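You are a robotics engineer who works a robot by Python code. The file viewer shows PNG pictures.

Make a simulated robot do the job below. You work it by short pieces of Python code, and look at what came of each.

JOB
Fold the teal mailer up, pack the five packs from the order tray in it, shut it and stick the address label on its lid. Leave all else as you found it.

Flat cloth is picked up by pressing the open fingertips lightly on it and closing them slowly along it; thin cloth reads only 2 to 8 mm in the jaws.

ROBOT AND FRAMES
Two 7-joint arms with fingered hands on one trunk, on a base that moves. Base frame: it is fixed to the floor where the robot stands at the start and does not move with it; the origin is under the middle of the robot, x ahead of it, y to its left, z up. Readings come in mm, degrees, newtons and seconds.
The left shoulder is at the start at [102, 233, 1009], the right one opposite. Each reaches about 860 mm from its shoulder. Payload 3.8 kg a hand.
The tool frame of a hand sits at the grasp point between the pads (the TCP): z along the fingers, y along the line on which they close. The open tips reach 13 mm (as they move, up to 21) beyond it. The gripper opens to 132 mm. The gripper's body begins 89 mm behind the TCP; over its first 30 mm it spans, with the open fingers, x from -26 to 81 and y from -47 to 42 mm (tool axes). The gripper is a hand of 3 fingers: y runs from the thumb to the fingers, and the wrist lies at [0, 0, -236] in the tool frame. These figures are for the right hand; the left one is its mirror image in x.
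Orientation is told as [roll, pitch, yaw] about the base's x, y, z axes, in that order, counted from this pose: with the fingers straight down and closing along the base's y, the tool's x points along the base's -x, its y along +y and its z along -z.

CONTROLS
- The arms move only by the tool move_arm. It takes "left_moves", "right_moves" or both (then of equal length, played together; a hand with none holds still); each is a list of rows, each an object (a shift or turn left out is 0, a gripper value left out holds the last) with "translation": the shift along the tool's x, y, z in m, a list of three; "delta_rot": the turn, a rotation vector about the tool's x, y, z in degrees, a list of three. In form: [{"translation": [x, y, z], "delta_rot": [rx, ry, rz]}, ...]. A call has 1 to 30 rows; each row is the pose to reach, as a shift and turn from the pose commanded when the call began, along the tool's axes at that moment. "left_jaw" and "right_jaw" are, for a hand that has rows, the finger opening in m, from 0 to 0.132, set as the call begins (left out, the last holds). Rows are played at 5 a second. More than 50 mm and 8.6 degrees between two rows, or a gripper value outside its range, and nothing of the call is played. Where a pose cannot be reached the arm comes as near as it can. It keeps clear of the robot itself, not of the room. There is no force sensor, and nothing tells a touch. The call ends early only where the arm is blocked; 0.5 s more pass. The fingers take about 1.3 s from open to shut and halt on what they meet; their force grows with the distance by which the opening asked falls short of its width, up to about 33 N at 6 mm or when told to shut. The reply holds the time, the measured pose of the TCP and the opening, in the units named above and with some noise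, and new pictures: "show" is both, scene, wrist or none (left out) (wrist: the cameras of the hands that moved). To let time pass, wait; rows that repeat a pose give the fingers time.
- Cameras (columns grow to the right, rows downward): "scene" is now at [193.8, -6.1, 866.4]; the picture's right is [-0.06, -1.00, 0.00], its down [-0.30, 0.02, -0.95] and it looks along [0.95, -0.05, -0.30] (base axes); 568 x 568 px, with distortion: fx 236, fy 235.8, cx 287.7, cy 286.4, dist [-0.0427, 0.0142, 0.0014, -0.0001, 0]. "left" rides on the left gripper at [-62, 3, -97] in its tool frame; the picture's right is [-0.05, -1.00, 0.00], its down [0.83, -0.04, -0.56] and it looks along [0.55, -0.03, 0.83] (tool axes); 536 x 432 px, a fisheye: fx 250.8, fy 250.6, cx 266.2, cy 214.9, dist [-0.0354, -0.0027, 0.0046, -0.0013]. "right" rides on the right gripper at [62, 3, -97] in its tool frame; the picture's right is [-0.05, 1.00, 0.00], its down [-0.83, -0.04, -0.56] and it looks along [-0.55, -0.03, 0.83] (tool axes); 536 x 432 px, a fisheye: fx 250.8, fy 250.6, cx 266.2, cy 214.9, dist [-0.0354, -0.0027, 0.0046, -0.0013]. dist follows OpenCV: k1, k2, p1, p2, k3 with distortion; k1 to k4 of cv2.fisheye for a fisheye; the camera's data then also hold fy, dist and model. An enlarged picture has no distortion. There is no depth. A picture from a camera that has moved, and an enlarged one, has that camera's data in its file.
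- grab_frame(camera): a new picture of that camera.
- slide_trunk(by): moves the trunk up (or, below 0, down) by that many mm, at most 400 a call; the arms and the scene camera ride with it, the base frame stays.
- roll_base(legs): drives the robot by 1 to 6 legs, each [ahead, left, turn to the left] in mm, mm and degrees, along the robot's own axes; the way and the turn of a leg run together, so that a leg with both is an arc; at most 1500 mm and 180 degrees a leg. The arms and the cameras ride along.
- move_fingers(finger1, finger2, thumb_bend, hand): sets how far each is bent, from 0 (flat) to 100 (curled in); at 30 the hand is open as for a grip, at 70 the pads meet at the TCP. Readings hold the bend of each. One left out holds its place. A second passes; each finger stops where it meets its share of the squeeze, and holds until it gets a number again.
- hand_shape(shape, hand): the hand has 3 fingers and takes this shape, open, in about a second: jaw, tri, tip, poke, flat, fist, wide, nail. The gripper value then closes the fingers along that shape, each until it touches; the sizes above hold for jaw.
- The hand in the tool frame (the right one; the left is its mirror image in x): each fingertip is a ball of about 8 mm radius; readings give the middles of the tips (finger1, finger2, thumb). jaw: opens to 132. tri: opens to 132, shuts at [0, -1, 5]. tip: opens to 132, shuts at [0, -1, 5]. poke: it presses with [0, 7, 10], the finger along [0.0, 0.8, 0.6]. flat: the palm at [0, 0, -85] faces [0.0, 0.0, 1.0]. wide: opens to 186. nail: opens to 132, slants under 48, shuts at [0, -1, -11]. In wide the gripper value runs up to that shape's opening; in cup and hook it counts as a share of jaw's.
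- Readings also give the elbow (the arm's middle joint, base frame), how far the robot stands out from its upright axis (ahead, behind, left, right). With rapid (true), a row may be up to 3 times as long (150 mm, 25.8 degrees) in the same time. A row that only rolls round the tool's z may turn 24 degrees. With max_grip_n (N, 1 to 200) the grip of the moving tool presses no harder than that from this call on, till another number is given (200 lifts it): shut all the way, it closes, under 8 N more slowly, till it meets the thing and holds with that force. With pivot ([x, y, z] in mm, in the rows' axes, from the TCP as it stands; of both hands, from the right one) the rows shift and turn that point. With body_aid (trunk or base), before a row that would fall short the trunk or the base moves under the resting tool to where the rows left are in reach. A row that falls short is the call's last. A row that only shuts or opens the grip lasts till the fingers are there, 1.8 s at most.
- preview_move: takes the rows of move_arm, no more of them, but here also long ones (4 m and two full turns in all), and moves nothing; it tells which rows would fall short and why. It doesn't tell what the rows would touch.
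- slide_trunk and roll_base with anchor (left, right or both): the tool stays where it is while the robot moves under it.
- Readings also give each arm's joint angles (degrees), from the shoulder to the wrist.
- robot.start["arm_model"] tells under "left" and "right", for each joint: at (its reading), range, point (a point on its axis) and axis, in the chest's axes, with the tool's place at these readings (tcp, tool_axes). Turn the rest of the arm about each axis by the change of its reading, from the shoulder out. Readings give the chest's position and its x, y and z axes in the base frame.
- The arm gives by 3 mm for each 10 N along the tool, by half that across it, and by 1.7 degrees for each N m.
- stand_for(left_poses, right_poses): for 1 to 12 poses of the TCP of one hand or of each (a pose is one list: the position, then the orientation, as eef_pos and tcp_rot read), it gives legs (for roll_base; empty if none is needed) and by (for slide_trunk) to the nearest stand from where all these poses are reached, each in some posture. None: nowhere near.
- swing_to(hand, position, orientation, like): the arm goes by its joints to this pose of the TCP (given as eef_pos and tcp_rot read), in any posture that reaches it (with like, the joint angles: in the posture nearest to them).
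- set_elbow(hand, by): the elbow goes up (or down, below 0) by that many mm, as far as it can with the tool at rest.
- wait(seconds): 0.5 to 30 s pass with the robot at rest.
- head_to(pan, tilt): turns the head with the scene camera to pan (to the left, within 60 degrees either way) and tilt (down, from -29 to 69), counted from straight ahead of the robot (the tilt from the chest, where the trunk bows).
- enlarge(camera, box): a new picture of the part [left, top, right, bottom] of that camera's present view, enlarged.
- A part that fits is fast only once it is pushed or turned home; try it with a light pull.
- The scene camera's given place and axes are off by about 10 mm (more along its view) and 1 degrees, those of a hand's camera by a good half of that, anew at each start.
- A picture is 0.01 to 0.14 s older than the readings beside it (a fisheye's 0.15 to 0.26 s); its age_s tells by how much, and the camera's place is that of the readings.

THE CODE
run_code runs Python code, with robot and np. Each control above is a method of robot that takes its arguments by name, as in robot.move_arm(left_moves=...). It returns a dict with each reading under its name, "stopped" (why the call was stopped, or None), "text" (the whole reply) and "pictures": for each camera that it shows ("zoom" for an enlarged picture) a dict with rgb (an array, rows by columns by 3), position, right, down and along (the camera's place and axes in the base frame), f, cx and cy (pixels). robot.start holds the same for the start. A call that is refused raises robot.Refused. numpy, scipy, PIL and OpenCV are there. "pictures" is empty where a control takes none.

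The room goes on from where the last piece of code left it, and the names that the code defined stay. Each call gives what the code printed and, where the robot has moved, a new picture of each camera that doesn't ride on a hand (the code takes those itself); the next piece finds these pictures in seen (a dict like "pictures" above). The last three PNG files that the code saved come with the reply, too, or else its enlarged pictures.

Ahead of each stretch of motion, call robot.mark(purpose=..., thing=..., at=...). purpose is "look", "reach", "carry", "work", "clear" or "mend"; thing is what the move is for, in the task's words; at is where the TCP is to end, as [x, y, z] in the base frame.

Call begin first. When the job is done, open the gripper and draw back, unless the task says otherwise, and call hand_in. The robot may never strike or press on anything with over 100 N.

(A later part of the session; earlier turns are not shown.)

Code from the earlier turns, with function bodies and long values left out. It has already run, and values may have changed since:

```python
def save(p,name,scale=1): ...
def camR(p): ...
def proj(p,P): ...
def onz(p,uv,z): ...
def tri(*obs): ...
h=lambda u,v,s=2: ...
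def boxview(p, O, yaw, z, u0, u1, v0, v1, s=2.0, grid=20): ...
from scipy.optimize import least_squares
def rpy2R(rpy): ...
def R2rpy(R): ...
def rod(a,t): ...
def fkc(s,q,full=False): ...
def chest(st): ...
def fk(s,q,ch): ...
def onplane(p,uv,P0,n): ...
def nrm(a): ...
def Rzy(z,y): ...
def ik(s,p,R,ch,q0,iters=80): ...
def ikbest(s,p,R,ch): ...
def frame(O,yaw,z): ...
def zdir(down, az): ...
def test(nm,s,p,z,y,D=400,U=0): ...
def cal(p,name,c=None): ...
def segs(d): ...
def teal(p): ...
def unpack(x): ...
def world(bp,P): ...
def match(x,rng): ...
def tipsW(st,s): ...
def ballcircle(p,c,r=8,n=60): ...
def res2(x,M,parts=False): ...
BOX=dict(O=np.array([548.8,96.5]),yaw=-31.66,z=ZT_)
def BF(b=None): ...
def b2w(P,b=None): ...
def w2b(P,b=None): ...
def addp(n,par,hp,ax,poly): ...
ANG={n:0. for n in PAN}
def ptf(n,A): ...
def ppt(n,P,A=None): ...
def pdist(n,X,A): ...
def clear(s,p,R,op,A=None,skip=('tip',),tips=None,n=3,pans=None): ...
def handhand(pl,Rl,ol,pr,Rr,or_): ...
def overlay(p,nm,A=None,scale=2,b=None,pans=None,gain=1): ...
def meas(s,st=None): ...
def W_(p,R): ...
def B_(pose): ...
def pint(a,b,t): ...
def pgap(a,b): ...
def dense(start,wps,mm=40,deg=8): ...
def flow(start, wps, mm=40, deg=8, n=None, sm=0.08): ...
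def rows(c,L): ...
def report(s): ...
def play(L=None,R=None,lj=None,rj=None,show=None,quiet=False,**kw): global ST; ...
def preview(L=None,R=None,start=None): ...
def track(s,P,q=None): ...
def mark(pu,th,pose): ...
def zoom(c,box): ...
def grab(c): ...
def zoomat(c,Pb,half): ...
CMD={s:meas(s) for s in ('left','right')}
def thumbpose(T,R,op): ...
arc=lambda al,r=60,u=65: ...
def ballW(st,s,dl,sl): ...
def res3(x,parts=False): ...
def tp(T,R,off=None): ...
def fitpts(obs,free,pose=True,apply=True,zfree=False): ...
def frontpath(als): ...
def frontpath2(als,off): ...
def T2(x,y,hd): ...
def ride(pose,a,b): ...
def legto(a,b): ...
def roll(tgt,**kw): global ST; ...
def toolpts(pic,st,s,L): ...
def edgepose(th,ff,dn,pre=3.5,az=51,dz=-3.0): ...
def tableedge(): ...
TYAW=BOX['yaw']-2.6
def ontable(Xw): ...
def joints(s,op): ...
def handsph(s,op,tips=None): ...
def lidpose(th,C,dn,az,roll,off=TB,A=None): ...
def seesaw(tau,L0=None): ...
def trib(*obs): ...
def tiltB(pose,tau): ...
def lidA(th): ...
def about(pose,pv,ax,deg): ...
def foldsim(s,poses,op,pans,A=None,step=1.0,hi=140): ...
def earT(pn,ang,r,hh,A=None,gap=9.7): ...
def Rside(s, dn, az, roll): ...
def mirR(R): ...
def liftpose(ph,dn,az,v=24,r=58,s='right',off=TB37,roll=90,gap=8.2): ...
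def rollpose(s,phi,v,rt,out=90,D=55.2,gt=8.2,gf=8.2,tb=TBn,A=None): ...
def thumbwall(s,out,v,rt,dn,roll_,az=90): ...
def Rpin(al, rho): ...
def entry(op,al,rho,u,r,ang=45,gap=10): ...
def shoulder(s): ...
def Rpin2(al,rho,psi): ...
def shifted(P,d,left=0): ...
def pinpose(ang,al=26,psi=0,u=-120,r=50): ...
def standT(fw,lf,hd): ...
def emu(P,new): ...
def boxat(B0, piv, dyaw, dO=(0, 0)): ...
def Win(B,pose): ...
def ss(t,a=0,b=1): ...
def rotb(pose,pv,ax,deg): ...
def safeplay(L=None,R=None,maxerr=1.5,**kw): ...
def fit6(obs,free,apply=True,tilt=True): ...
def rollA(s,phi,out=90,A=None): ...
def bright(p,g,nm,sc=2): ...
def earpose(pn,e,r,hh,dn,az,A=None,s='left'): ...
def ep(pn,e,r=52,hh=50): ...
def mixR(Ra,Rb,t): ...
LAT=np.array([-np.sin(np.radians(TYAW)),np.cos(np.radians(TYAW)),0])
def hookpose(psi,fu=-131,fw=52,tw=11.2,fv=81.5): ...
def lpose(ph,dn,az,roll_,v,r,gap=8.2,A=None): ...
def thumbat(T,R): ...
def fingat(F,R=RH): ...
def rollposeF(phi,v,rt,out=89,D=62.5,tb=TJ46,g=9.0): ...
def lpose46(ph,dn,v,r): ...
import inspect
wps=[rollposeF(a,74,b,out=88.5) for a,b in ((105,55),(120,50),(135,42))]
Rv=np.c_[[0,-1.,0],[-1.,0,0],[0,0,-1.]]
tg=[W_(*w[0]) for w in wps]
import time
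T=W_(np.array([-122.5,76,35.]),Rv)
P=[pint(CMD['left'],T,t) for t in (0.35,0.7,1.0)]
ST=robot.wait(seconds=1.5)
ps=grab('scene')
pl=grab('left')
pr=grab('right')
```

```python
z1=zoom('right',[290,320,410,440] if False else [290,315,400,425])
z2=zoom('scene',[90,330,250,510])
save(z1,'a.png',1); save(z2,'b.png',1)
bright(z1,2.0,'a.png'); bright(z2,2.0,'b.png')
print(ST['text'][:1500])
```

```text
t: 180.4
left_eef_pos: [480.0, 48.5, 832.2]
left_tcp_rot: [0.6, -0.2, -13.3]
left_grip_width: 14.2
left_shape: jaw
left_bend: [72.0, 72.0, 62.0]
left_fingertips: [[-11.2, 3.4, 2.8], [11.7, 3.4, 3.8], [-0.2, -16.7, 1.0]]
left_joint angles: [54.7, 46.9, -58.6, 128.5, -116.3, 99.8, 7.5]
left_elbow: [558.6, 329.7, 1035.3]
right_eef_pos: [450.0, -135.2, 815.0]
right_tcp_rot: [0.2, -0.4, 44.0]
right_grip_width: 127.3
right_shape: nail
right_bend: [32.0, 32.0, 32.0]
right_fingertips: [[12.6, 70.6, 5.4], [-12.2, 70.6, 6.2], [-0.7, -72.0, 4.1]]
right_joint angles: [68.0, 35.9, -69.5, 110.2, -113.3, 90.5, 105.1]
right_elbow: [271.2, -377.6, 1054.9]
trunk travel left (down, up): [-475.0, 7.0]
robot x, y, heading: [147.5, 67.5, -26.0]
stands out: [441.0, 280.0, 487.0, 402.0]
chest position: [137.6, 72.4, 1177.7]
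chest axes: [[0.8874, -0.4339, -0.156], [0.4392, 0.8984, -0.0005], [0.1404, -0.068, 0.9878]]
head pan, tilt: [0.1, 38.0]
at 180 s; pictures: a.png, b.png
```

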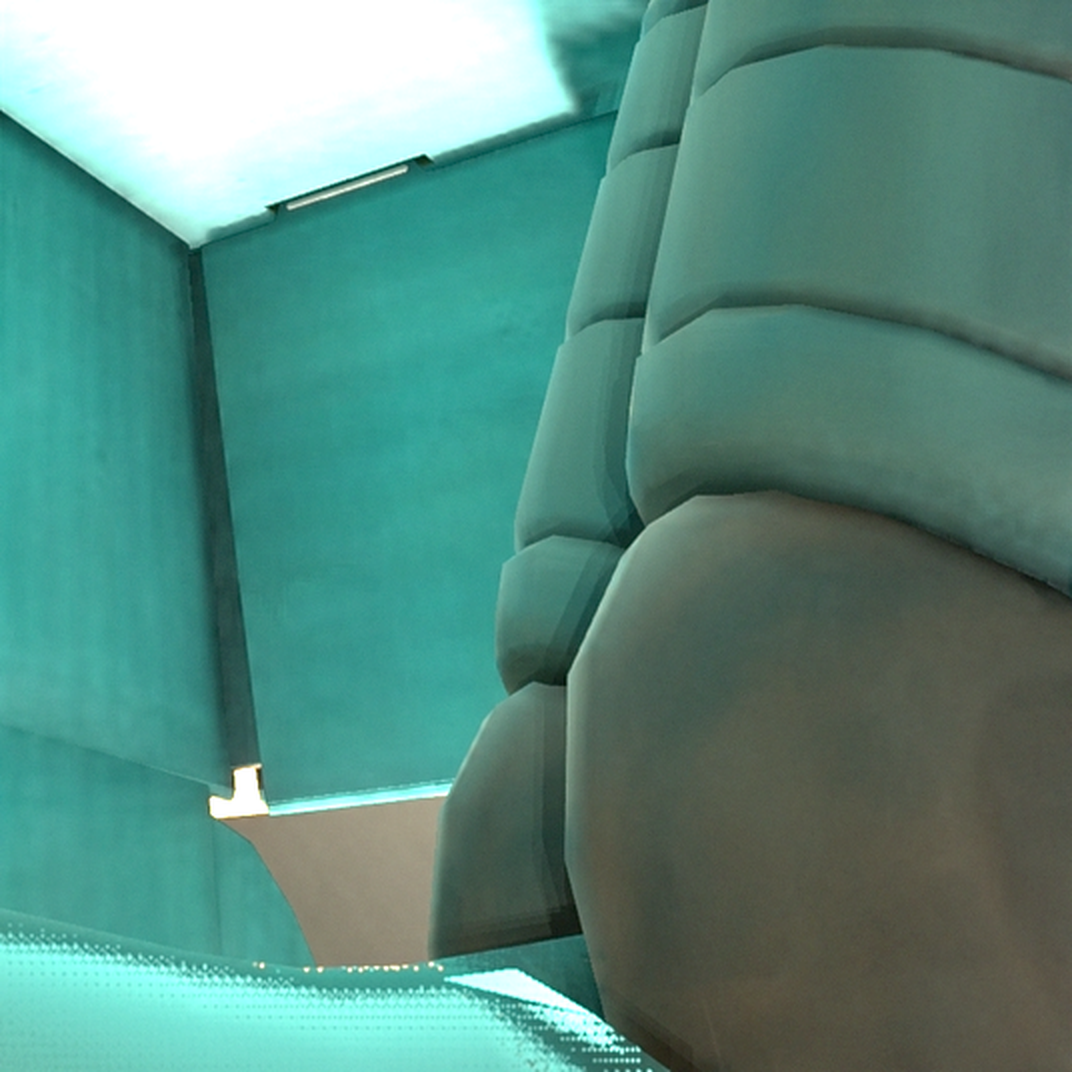

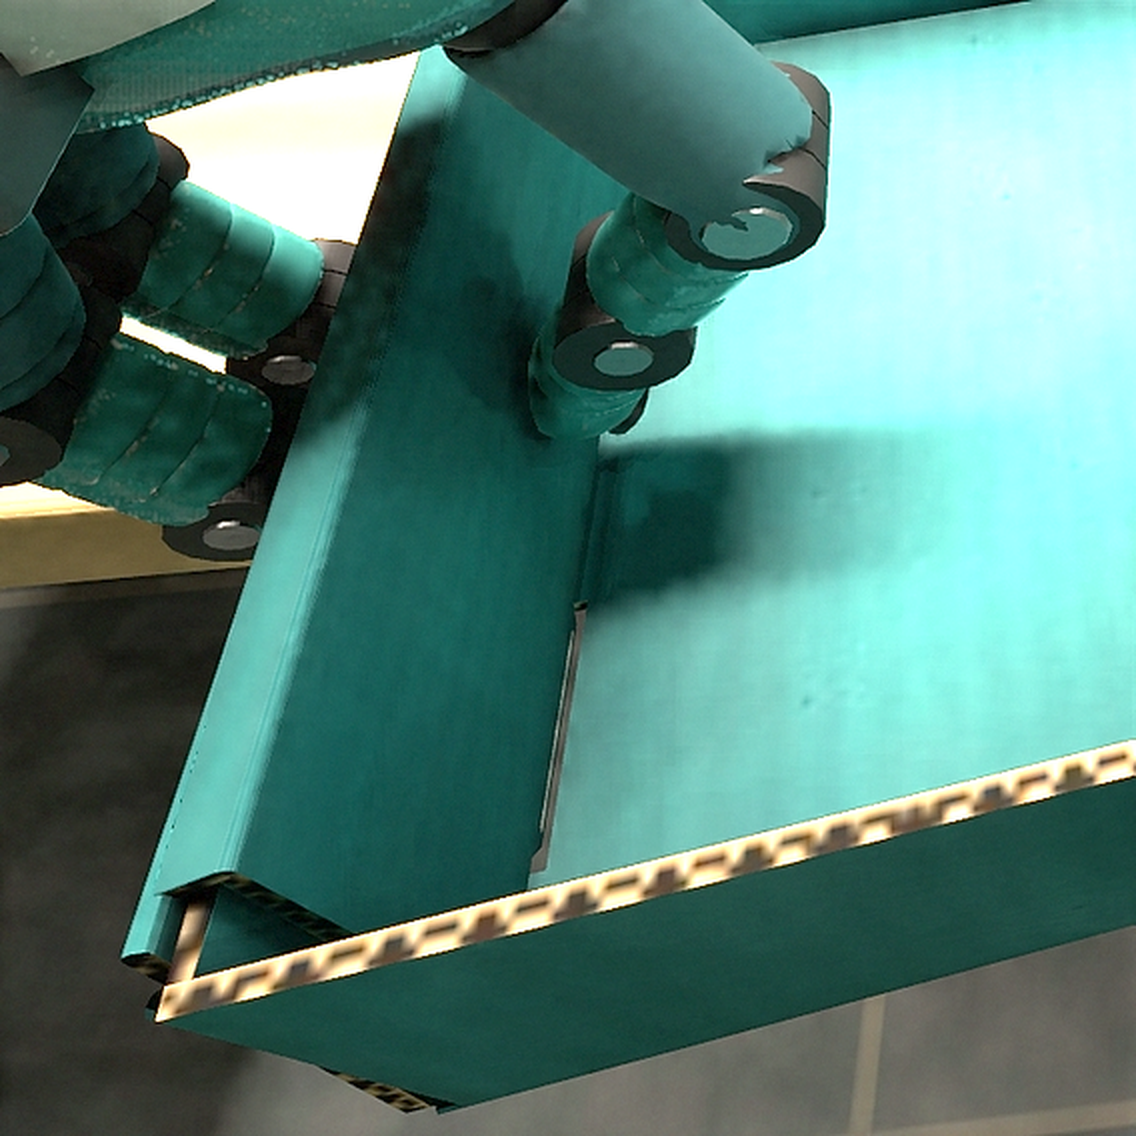

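```python
FW=np.array([np.cos(np.radians(TYAW)),np.sin(np.radians(TYAW)),0])
print('LAT',LAT)
def TL(X): 
    X=np.array(X,float); 
    if len(X)==2: X=np.r_[X,0]
    return np.round([float(ontable(X)),float(X[:2]@np.array(LAT)[:2])],1)
E0=-float(ontable(np.zeros(3)))
def TW(b,l,w=0): return FW*(b+E0)+np.r_[np.array(LAT)[:2],0]*l+np.array([0,0,796.4+w])
print(E0,TL(TW(100,50)))
for n,X in dict(robot=ST['robot x, y, heading'][:2],boxO=BOX['O'],yel=(640,-535),org=(735,-555),grn=(815,-580),blu=(850,-680),red=(700,-680),shR=shoulder('right'),shL=shoulder('left')).items(): print(n,TL(X))
print(shoulder('right'))
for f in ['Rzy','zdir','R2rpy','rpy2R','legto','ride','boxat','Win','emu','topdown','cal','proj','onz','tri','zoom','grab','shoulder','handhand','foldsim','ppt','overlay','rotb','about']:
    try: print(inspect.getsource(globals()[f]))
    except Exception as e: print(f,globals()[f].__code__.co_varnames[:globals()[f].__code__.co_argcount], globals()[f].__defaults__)
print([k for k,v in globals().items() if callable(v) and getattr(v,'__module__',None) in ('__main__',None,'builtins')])
```

```text
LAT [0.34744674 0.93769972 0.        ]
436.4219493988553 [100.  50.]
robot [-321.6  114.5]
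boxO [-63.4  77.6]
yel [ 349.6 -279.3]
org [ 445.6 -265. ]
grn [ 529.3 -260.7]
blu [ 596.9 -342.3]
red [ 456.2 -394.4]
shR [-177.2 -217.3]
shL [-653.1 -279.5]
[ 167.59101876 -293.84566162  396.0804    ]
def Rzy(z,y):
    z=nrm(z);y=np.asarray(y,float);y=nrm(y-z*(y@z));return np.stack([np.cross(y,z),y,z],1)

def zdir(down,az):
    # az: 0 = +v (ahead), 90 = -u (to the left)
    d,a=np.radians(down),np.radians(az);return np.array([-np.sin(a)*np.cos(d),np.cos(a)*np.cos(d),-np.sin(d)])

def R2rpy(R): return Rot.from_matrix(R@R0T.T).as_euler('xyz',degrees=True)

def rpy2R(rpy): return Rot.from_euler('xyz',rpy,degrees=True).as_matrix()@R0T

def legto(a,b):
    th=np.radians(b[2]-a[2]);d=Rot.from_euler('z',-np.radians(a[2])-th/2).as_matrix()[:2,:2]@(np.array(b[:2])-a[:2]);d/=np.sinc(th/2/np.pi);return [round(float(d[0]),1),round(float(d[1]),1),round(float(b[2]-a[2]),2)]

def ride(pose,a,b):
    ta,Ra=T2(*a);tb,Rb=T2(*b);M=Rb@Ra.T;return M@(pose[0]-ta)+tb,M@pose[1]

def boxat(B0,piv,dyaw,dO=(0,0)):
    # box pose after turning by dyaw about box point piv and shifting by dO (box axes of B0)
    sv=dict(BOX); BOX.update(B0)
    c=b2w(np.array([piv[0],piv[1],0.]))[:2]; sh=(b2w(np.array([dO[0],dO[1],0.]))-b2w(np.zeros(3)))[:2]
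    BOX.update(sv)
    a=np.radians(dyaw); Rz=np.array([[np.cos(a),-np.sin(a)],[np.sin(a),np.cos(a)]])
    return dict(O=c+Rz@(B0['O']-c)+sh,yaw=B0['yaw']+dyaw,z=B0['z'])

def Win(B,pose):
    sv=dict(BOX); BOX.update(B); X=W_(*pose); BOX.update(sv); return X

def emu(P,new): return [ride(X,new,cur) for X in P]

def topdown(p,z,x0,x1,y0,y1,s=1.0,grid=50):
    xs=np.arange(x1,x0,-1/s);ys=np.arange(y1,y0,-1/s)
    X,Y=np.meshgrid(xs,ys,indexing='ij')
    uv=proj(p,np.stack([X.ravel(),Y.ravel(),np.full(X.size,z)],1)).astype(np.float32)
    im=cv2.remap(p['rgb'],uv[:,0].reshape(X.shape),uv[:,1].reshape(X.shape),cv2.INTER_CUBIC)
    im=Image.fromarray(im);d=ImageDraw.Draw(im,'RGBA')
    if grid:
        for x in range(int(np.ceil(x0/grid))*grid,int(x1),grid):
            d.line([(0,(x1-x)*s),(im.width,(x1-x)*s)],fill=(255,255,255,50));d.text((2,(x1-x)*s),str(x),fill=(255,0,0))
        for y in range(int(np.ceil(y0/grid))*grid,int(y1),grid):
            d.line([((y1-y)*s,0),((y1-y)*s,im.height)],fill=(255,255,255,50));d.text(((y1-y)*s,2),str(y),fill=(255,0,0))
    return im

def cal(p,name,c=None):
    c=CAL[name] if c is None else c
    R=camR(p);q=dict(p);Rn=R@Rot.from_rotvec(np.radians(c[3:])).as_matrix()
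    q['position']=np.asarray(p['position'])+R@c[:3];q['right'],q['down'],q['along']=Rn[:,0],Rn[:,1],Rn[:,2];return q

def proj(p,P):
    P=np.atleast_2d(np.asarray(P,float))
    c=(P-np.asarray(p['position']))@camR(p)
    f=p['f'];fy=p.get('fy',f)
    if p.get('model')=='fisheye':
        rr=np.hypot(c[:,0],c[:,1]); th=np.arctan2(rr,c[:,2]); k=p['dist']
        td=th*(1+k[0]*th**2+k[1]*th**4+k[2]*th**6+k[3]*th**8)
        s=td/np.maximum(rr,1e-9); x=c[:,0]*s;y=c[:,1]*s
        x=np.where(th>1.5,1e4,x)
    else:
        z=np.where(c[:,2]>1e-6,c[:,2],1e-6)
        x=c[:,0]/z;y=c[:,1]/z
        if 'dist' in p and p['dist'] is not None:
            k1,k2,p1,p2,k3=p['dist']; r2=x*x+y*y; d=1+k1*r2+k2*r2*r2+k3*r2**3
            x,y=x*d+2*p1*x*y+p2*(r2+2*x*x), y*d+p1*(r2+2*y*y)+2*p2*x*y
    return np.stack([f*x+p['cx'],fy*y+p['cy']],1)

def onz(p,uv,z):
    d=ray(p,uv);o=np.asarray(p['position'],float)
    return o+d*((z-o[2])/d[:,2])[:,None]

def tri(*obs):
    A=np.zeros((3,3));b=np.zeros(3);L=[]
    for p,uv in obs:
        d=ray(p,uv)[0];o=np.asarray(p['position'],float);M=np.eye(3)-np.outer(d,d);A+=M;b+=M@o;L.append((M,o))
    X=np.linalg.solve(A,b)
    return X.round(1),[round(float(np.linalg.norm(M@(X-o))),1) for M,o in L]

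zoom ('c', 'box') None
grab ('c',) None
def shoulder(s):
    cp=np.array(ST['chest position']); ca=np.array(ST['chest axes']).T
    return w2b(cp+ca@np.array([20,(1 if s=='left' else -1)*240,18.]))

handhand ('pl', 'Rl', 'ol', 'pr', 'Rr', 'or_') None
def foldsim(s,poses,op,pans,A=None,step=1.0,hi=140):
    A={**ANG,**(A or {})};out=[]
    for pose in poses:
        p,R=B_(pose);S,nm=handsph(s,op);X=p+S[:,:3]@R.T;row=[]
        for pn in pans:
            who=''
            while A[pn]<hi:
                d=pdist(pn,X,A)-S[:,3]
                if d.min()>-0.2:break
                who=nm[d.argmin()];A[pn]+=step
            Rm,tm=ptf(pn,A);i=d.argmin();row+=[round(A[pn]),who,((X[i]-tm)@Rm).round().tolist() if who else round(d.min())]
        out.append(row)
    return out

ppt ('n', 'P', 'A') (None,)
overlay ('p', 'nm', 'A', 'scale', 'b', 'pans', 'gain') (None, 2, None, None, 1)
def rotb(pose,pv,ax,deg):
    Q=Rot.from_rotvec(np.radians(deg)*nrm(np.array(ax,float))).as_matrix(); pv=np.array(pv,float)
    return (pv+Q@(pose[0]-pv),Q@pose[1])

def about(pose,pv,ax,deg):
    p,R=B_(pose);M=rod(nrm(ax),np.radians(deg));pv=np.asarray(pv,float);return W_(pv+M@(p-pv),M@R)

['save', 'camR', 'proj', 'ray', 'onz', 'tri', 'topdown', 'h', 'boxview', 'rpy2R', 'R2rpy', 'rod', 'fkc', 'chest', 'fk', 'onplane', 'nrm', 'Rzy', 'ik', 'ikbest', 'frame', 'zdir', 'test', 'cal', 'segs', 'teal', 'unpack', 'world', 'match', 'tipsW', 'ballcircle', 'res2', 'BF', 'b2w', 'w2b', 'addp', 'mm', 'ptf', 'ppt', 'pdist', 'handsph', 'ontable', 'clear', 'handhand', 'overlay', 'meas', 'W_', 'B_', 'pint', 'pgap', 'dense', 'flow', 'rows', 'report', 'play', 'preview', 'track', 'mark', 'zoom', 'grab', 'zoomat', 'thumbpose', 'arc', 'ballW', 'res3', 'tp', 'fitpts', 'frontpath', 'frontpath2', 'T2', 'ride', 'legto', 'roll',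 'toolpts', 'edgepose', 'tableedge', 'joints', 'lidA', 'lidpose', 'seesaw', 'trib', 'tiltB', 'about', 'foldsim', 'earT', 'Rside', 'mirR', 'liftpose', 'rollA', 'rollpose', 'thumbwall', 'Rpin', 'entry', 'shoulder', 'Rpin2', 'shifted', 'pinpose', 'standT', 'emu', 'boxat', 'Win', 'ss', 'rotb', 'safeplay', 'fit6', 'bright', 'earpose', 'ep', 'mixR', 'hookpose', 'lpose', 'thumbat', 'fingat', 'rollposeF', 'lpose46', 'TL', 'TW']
at 180 s; pictures: none, as the robot has not moved
```

```python
def Rtab(pitch,az,yaz=None):
    # fingers pointing down, leaning 'pitch' toward azimuth az (table frame; 0 ahead, + left); y horizontal, camera on the far side
    a=np.radians(az+TYAW); hd=np.array([np.cos(a),np.sin(a),0]); z=hd*np.sin(np.radians(pitch))+np.array([0,0,-np.cos(np.radians(pitch))])
    y=np.array([np.sin(a),-np.cos(a),0]); return Rzy(z,y)
print(Rtab(0,0)[:,0])
def pl6(p,R): return [float(x) for x in np.r_[p,R2rpy(R)]]
cur=np.array(ST['robot x, y, heading'])
def legend(c,legs):
    c=np.array(c,float)
    for a,l,t in legs:
        th=np.radians(t); d=np.array([a,l])*np.sinc(th/2/np.pi); an=np.radians(c[2])+th/2
        c=np.r_[c[:2]+np.array([[np.cos(an),-np.sin(an)],[np.sin(an),np.cos(an)]])@d,c[2]+t]
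    return c
for pt in (0,15,25,35,45):
    try:
        r=robot.stand_for(right_poses=[pl6(TW(597,-342,14),Rtab(pt,0))])
        e=legend(cur,r.get('legs') or [])
        print(pt,r.get('legs'),r.get('by'),TL(e[:2]),e[2]-TYAW,r['text'][:200].replace('\n',' | '))
    except Exception as ex: print(pt,ex)
```

```text
[ 0.93769972 -0.34744674  0.        ]
0 [[225.0, -300.0, 0.0], [0.0, 0.0, 60.0]] -100.0 [-127.3 -206.2] 54.33122558563994 legs: [[225.0, -300.0, 0.0], [0.0, 0.0, 60.0]] | by: -100.0
15 [[225.0, -300.0, 0.0], [0.0, 0.0, 30.0]] -100.0 [-127.3 -206.2] 24.33122558563994 legs: [[225.0, -300.0, 0.0], [0.0, 0.0, 30.0]] | by: -100.0
25 [[225.0, -300.0, 0.0], [0.0, 0.0, 30.0]] -100.0 [-127.3 -206.2] 24.33122558563994 legs: [[225.0, -300.0, 0.0], [0.0, 0.0, 30.0]] | by: -100.0
35 [[225.0, -225.0, 0.0], [0.0, 0.0, 30.0]] 0.0 [-119.9 -131.6] 24.33122558563994 legs: [[225.0, -225.0, 0.0], [0.0, 0.0, 30.0]] | by: 0.0
45 [[225.0, -225.0, 0.0], [0.0, 0.0, 30.0]] 0.0 [-119.9 -131.6] 24.33122558563994 legs: [[225.0, -225.0, 0.0], [0.0, 0.0, 30.0]] | by: 0.0
at 180 s; pictures: scene
```

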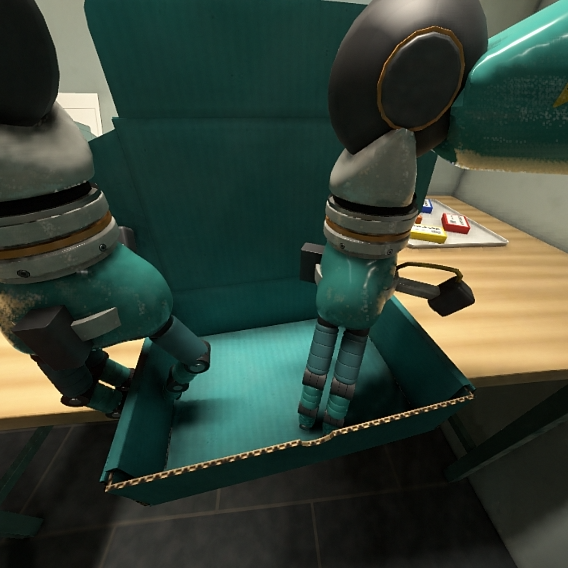

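```python
C=cal(ps,'scene')
for uv in [(905,392),(1020,450),(1134,510)]: print('table/wall',TL(onz(C,np.array([h(*uv)]).reshape(1,2),796.4)[0]))
ANG.update(outL=90,topL=87,inL=93)
prb,Rrb=B_(CMD['right'])
for w in (18,40,60,80,100,120): print(w,clear('right',np.array([prb[0]+2,prb[1]+2,w]),Rrb,127,ANG))
B0=dict(O=BOX['O'].copy(),yaw=BOX['yaw'],z=BOX['z'])
yawF=TYAW+20; cF=TW(205,160); a=np.radians(yawF)
BFin=dict(O=cF[:2]-81.5*np.array([np.cos(a),np.sin(a)]),yaw=yawF,z=796.4)
print(BFin)
Lb=B_(CMD['left']); LF=Win(BFin,Lb)
print(LF[0],TL(LF[0]))
PL=[pint(CMD['left'],LF,t) for t in np.linspace(0,1,12)[1:]]
print(track('left',PL))
print(CMD['right'][1].round(2),R2rpy(CMD['right'][1]))
```

```text
table/wall [ 660.4 -557.6]
table/wall [ 410.7 -553.4]
table/wall [ 252.2 -542.8]
18 [(8.2, 'back', 'thd'), (12.1, 'inR', 'thd'), (12.9, 'base', 'f1d')]
40 [(9.9, 'back', 'thd'), (12.2, 'inR', 'thd'), (15.4, 'front', 'f1d')]
60 [(11.5, 'back', 'thd'), (12.4, 'inR', 'thd'), (14.7, 'lid', 'thd')]
80 [(13.1, 'lid', 'thd'), (14.2, 'back', 'thd'), (14.4, 'inR', 'thd')]
100 [(14.8, 'lid', 'thd'), (21.1, 'flR', 'thd'), (27.0, 'back', 'thd')]
120 [(16.4, 'lid', 'thd'), (22.4, 'flR', 'thd'), (44.1, 'topR', 'thd')]
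{'O': array([575.55402195, -72.35686286]), 'yaw': np.float64(-0.33122558563994176), 'z': 796.4}
[652.26091775  49.70173838 831.4       ] [157.9 273.2]
(array([ 80.,  58., -84.,  99., -96.,  72.,  -6.]), np.float64(0.0), np.float64(17.5))
[[-0.72 -0.69  0.  ]
 [-0.69  0.72  0.  ]
 [ 0.    0.   -1.  ]] [ 0.          0.         43.62072777]
at 180 s; pictures: none, as the robot has not moved
```

```python
cur=np.array(ST['robot x, y, heading'])
S1=np.r_[TW(-155,40)[:2],TYAW+25]
yawF=TYAW+25; cF=TW(205,205); a=np.radians(yawF)
BFin=dict(O=cF[:2]-81.5*np.array([np.cos(a),np.sin(a)]),yaw=yawF,z=796.4)
Lb=B_(CMD['left']); Lb=(Lb[0]+np.array([-3.5,0,0]),Lb[1])   # box-relative place of the gripping hand
LF=Win(BFin,Lb)
def RF(c,ah,lf,w):
    a=np.radians(c[2]); return np.array([c[0]+ah*np.cos(a)-lf*np.sin(a),c[1]+ah*np.sin(a)+lf*np.cos(a),796.4+w])
R0=CMD['right']; Rup=(R0[0]+np.array([0,0,100.]),R0[1]); Rsafe=(RF(cur,370,-300,165),R0[1])
PR=[pint(R0,Rup,t) for t in (0.15,0.45,0.8)]+flow(pint(R0,Rup,0.8),[(R0[0]+np.array([-5,-10,125.]),R0[1]),Rsafe],30,8,n=11)
PL=[CMD['left']]*3+[pint(CMD['left'],LF,ss(t)) for t in np.linspace(0,1,12)[1:]]
print(len(PL),len(PR),track('left',PL),track('right',PR))
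for a_,b_ in zip(PL,PR): print(a_[0].round(),b_[0].round(),w2b(b_[0]).round())
print(preview(PL,PR))
```

```text
14 14 (array([ 79.,  65., -85., 103., -95.,  70.,  -4.]), np.float64(0.0), np.float64(15.2)) (array([ 93.,  89., -86., 124., -82.,  76.,  74.]), np.float64(0.0), np.float64(17.9))
[479.  45. 831.] [ 448. -132.  820.] [57. 86. 24.]
[479.  45. 831.] [ 448. -132.  850.] [57. 86. 54.]
[479.  45. 831.] [ 448. -132.  885.] [57. 86. 89.]
[489.  48. 831.] [ 445. -138.  910.] [ 63.  85. 114.]
[503.  52. 831.] [ 438. -152.  930.] [ 78.  82. 133.]
[519.  56. 831.] [ 429. -175.  935.] [103.  77. 138.]
[538.  62. 831.] [ 419. -199.  938.] [129.  73. 142.]
[558.  67. 831.] [ 409. -222.  941.] [154.  69. 145.]
[578.  73. 831.] [ 399. -246.  945.] [179.  64. 148.]
[598.  78. 831.] [ 389. -270.  948.] [205.  60. 152.]
[616.  83. 831.] [ 379. -293.  951.] [230.  56. 155.]
[633.  88. 831.] [ 369. -317.  955.] [255.  51. 158.]
[647.  92. 831.] [ 359. -341.  958.] [281.  47. 162.]
[657.  95. 831.] [ 349. -364.  961.] [306.  43. 165.]
every row is in reach
left fingertips at the last pose, as now bent (base frame): [[669.0, 98.0, 831.0], [645.0, 96.0, 830.0], [659.0, 76.0, 833.0]]
right fingertips at the last pose, as now bent (base frame): [[293.0, -325.0, 954.0], [311.0, -308.0, 954.0], [401.0, -419.0, 955.0]]
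None
at 180 s; pictures: scene
```

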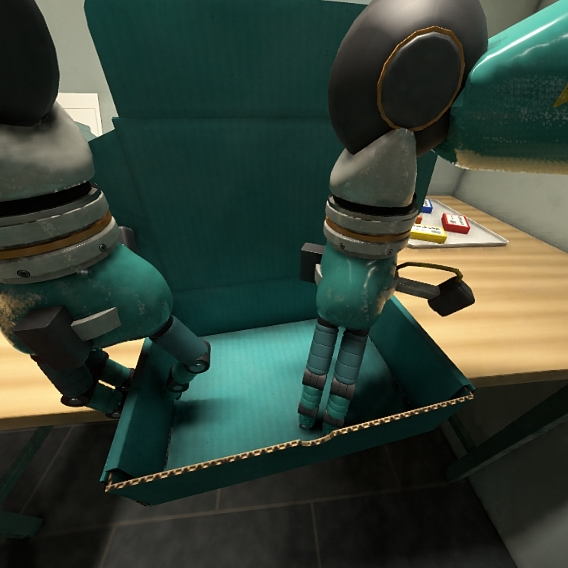

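```python
mark('carry','mailer (slide it fully onto the table)',LF)
safeplay(L=PL,R=PR)
BOX.update(BFin)
report('left'); report('right')
time.sleep(0.5)
ps=grab('scene'); pl=grab('left'); pr=grab('right')
overlay(ps,'scene',ANG).save('s.png'); overlay(pl,'left',ANG).save('l.png'); save(pr,'r.png',2)
print(ST['right_elbow'],TL(ST['right_elbow']),ST['stands out'],ST['left_fingertips'])
```

```text
left tcp [-208.8  237.5   37.9] off [ 2.4 -0.8  2.9] rot off [ 0.3 -0.  -0.1] grip 13.1 q [55, 57, -50, 103, -109, 91, -8] tips [[-213.0, 248.8, 35.0], [-207.4, 225.4, 35.0], [-191.5, 243.0, 36.7]]
  right tcp [306.9  45.6 163.4] off [ 1.1  3.1 -1.6] rot off [-0.2  0.8  0.3] grip 125.7 q [60, 82, -45, 122, -88, 92, 74] tips [[278.7, -21.1, 158.7], [258.2, -7.7, 158.7], [345.4, 106.4, 158.6]]
  left tcp [-124.    74.5   37.9] off [ 2.  -1.5  2.9] rot off [ 0.3 -0.1 -0.1] grip 13.1 q [55, 57, -50, 103, -109, 91, -8] tips [[-124.5, 86.5, 35.0], [-126.3, 62.5, 35.0], [-105.8, 74.4, 36.7]]
  right tcp [ 308.2 -266.1  163.4] off [ 2.   2.6 -1.6] rot off [0.1 0.8 0.3] grip 125.7 q [60, 82, -45, 122, -88, 92, 74] tips [[260.9, -321.1, 158.7], [245.5, -302.0, 158.7], [363.5, -220.0, 158.6]]
[74.1, -485.5, 1185.2] [-198.3 -429.5] [524.0, 280.0, 536.0, 594.0] [[-12.0, 0.5, 3.0], [12.0, 2.3, 2.8], [0.1, -18.2, 1.2]]
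at 184 s; pictures: scene, s.png, l.png, r.png
```

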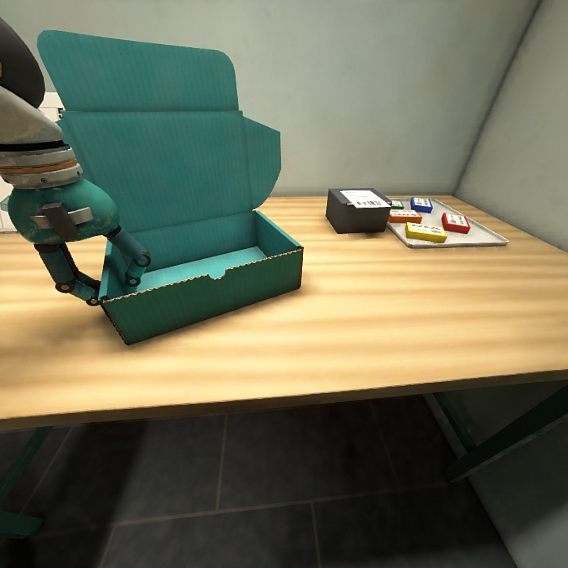

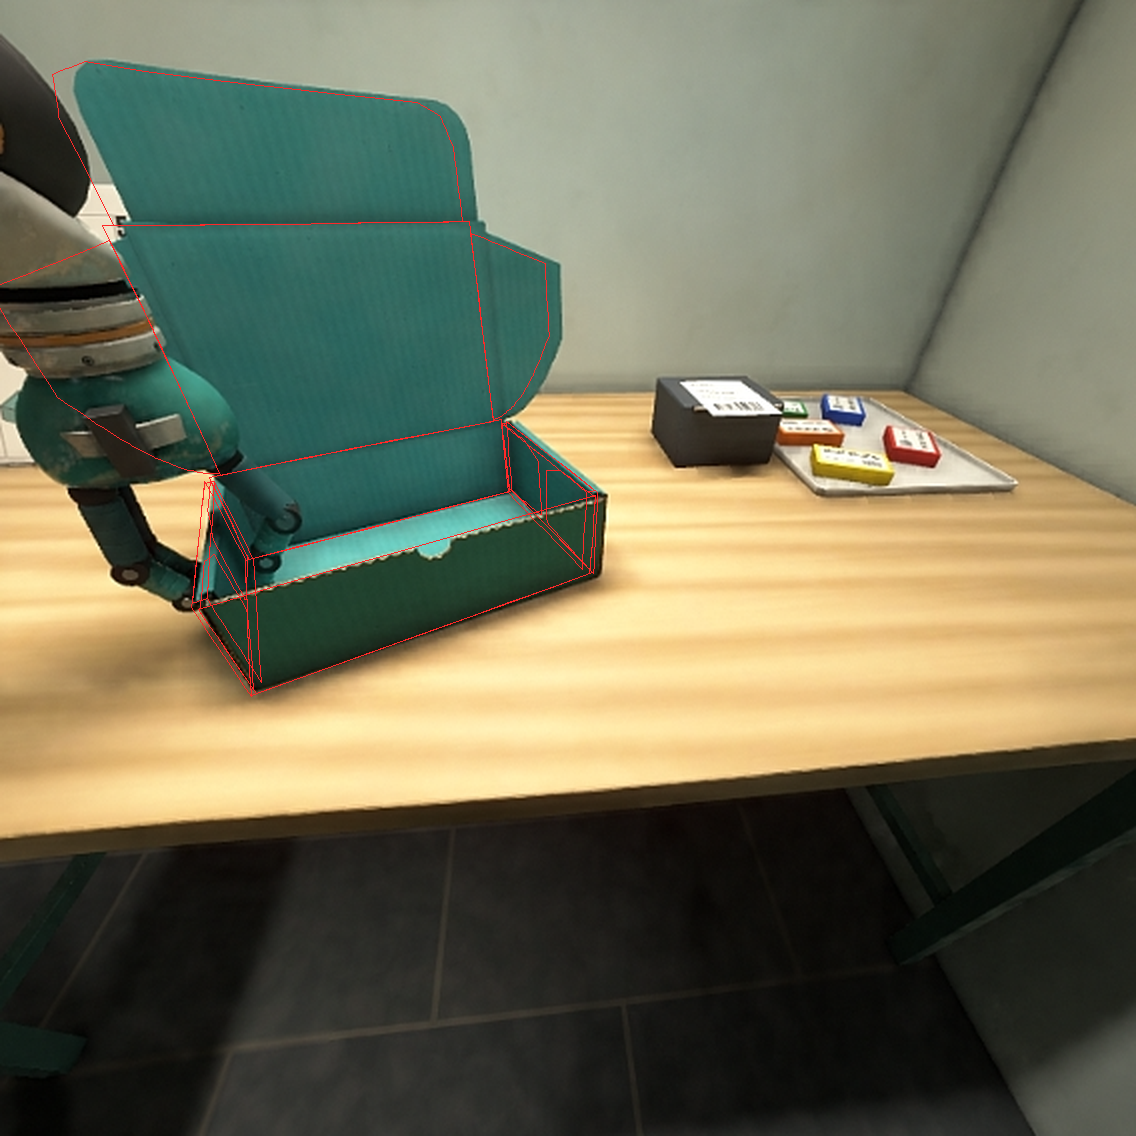

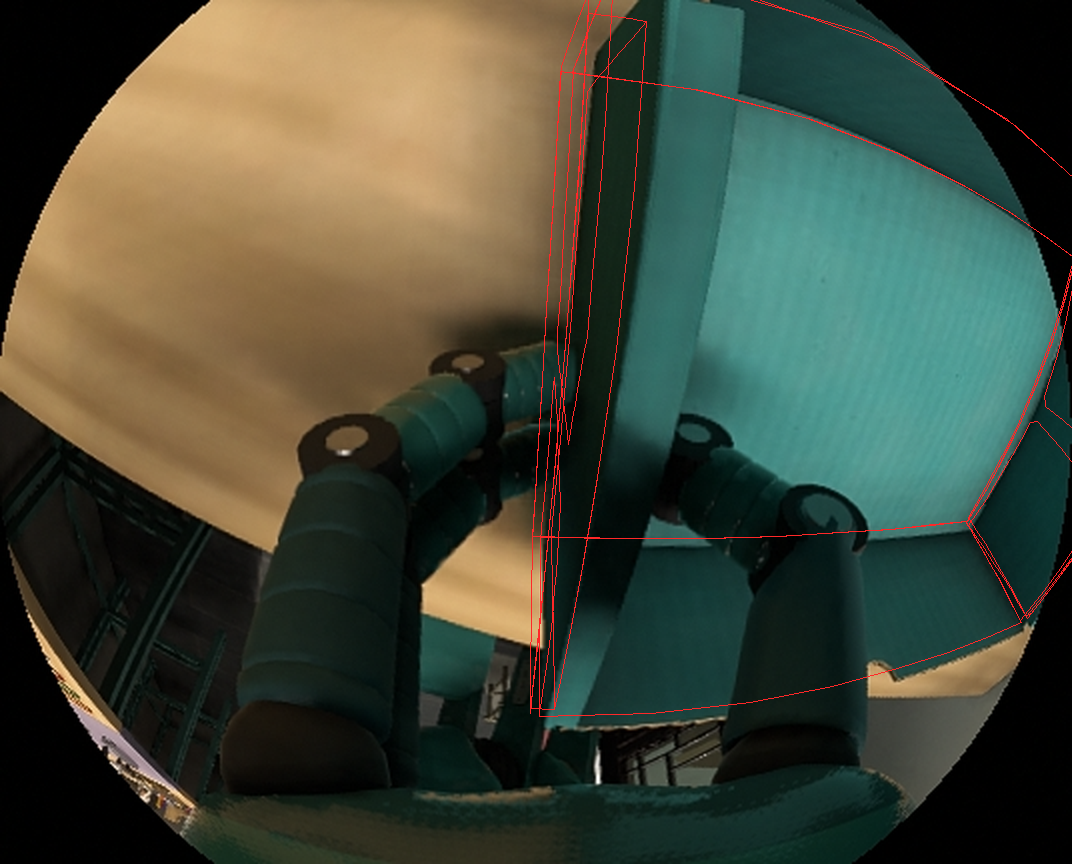

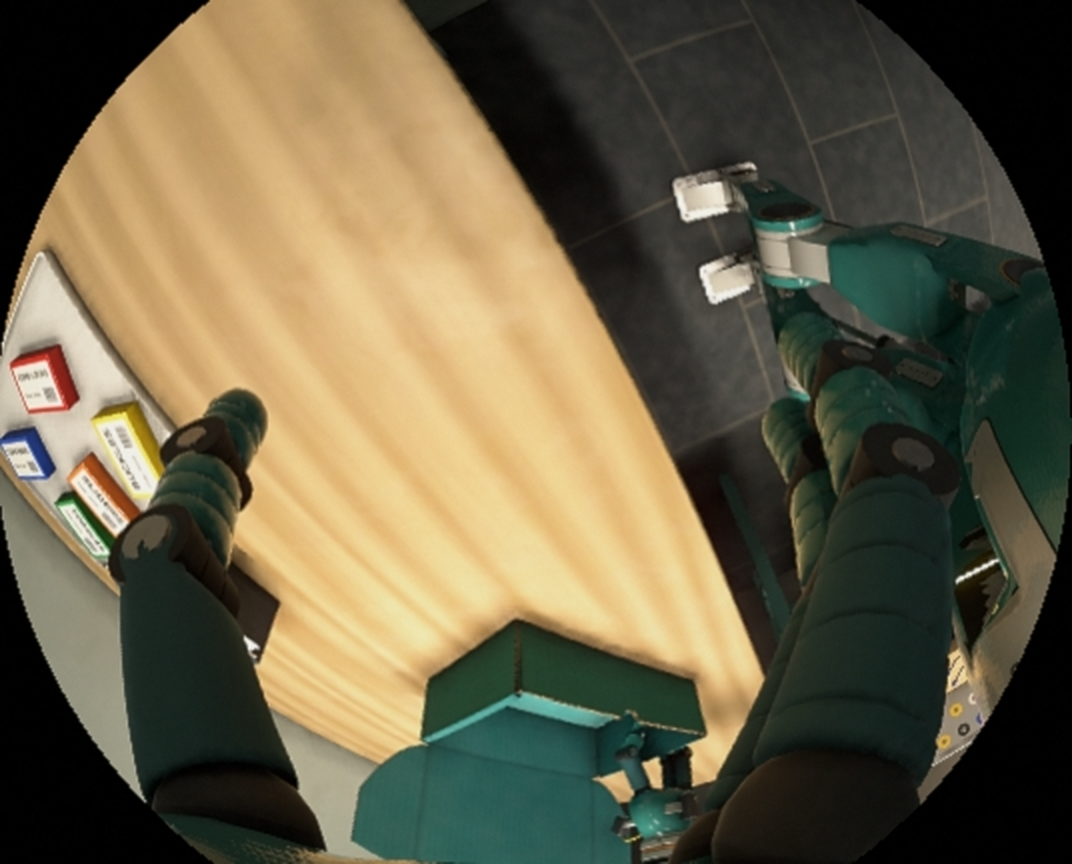

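```python
zA=zoom('scene',[380,160,520,300]); zB=zoom('scene',[315,160,415,260]); pr_far=pr; ps_far=ps
save(zA,'a.png',1); save(zB,'b.png',1)
zC=zoom('right',[0,150,150,300]); save(zC,'c.png',1)
print(zA['rgb'].shape,zB['rgb'].shape,zC['rgb'].shape)
```

```text
(568, 568, 3) (568, 568, 3) (536, 536, 3)
at 184 s; pictures: a.png, b.png, c.png
```

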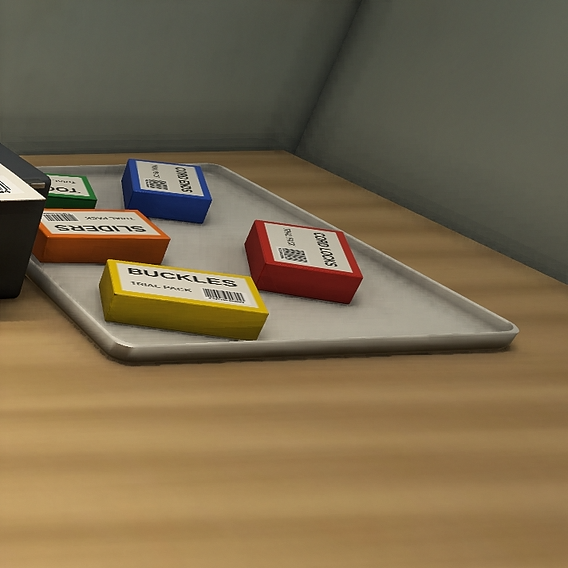

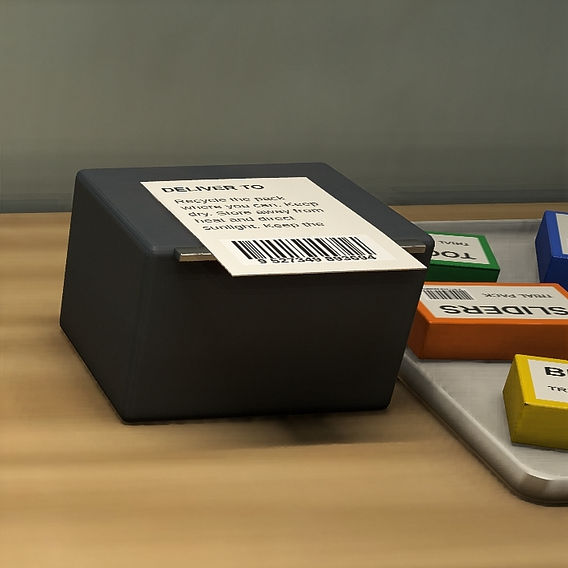

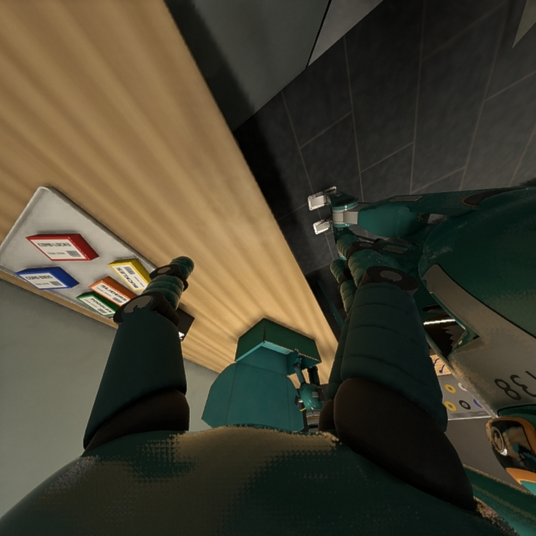

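```python
def calz(z,p,name):
    C=cal(p,name); Q=camR(C)@camR(p).T; q=dict(z)
    q['position']=np.asarray(z['position'])+(C['position']-np.asarray(p['position']))
    for k in ('right','down','along'): q[k]=Q@np.asarray(z[k])
    return q
ZA=calz(zA,ps_far,'scene'); ZB=calz(zB,ps_far,'scene')
def fitpack(obs,x0,zb=798.4,fix=None):
    # obs: (camera,(sx,sy,top),uv); x: cx,cy,yaw(of the long side, world),L,W,H
    def cor(x,s):
        a=np.radians(x[2]); return np.array([x[0]+s[0]*x[3]/2*np.cos(a)-s[1]*x[4]/2*np.sin(a),x[1]+s[0]*x[3]/2*np.sin(a)+s[1]*x[4]/2*np.cos(a),zb+s[2]*x[5]])
    def f(x):
        r=[]
        for C,s,uv in obs:
            X=cor(x,s); d=np.linalg.norm(X-C['position']); r+=list((proj(C,X)[0]-np.array(uv))*d/C['f'])
        if fix: r+=[(x[k]-v)*0.5 for k,v in fix.items()]
        return np.array(r)
    s=least_squares(f,x0); x=s.x
    print(x.round(1),'table',TL(x[:2]),'yaw rel',round(x[2]-TYAW,1),'res',np.abs(s.fun).max().round(1)); return x
PK={}
# long side pointing left (+sx = left end, +sy = toward the robot)
PK['yellow']=fitpack([(ZA,(1,-1,1),(107,260)),(ZA,(-1,-1,1),(251,277)),(ZA,(-1,1,1),(268,312)),(ZA,(1,1,1),(113,294)),(ZA,(1,1,0),(105,321)),(ZA,(-1,1,0),(257,339)),(ZA,(1,-1,0),(99,287))],[640,-535,60,80,45,20])
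# long side pointing away (+sx = far end, +sy = left)
PK['red']=fitpack([(ZA,(1,1,1),(255,220)),(ZA,(1,-1,1),(343,231)),(ZA,(-1,-1,1),(363,277)),(ZA,(-1,1,1),(265,264)),(ZA,(-1,1,0),(255,290)),(ZA,(-1,-1,0),(349,304)),(ZA,(1,1,0),(245,246))],[700,-680,-40,80,45,20])
PK['blue']=fitpack([(ZA,(1,1,1),(128,159)),(ZA,(1,-1,1),(201,167)),(ZA,(-1,-1,1),(212,200)),(ZA,(-1,1,1),(132,191)),(ZA,(-1,1,0),(127,215)),(ZA,(-1,-1,0),(203,223)),(ZA,(1,1,0),(122,181))],[850,-680,-40,80,45,20])
PK['orange']=fitpack([(ZA,(-1,-1,1),(138,209)),(ZA,(-1,1,1),(170,238)),(ZA,(1,1,1),(48,237)),(ZA,(-1,1,0),(163,262)),(ZA,(1,1,0),(42,262))],[735,-555,70,80,45,20])
PK['green']=fitpack([(ZB,(-1,-1,1),(484,234)),(ZB,(-1,1,1),(500,266)),(ZB,(-1,1,0),(496,296))],[815,-580,60,80,45,20],fix={3:80,4:45,5:20})
for uv in [(141,181),(308,177),(427,269),(231,276)]: print('label',[ (z,TL(onz(ZB,np.array([uv],float),z)[0])) for z in (860,866,872)])
for uv in [(62,332),(124,424),(390,410)]: print('disp',TL(onz(ZB,np.array([uv],float),796.4)[0]))
for uv in [(122,350),(519,332),(218,164)]: print('tray',TL(onz(ZA,np.array([uv],float),808)[0]))
```

```text
[ 646.9 -524.9   47.2   81.    49.6   17.1] table [ 352.6 -267.4] yaw rel 67.6 res 1.0
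[ 654.3 -646.5  -49.3   80.2   51.8   17.8] table [ 401.8 -378.9] yaw rel -28.9 res 1.0
[ 787.1 -679.5  -46.1   80.4   52.4   17.1] table [ 537.7 -363.7] yaw rel -25.8 res 1.3
[ 743.6 -556.3   64.5   81.    52.1   16.8] table [ 454.2 -263.3] yaw rel 84.8 res 1.1
[ 823.2 -581.9   54.8   80.    46.1   16.5] table [ 537.7 -259.7] yaw rel 75.2 res 1.9
label [(860, array([500.7, -96.2])), (866, array([480. , -89.6])), (872, array([459.3, -83.1]))]
label [(860, array([ 502.5, -178.3])), (866, array([ 481.7, -169. ])), (872, array([ 460.9, -159.7]))]
label [(860, array([ 376.2, -179.9])), (866, array([ 359.6, -170.6])), (872, array([ 343. , -161.2]))]
label [(860, array([373.5, -97.9])), (866, array([357. , -91.3])), (872, array([340.5, -84.7]))]
disp [477.8 -60.3]
disp [376.2 -64.5]
disp [ 381.5 -184.4]
tray [ 291.2 -199.2]
tray [ 295.1 -435.3]
tray [ 591.9 -440.3]
at 184 s; pictures: none, as the robot has not moved
```

```python
mark('clear','left side wall of the mailer',CMD['left'])
play(L=[CMD['left']],lj=0.056)
time.sleep(0.5)
ps=grab('scene'); pl=grab('left')
overlay(ps,'scene',ANG).save('s.png'); save(pl,'l.png',2)
z=zoom('scene',[80,200,200,360]); bright(z,1.6,'a.png')
```

```text
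left tcp [-123.9   74.6   37.9] off [ 2.1 -1.4  2.9] rot off [ 0.3 -0.2 -0.1] grip 13.0 q [55, 57, -50, 103, -109, 91, -8] tips [[-124.4, 86.6, 35.0], [-126.2, 62.6, 35.0], [-105.7, 74.5, 36.8]]
at 184 s; pictures: scene, s.png, l.png, a.png
```

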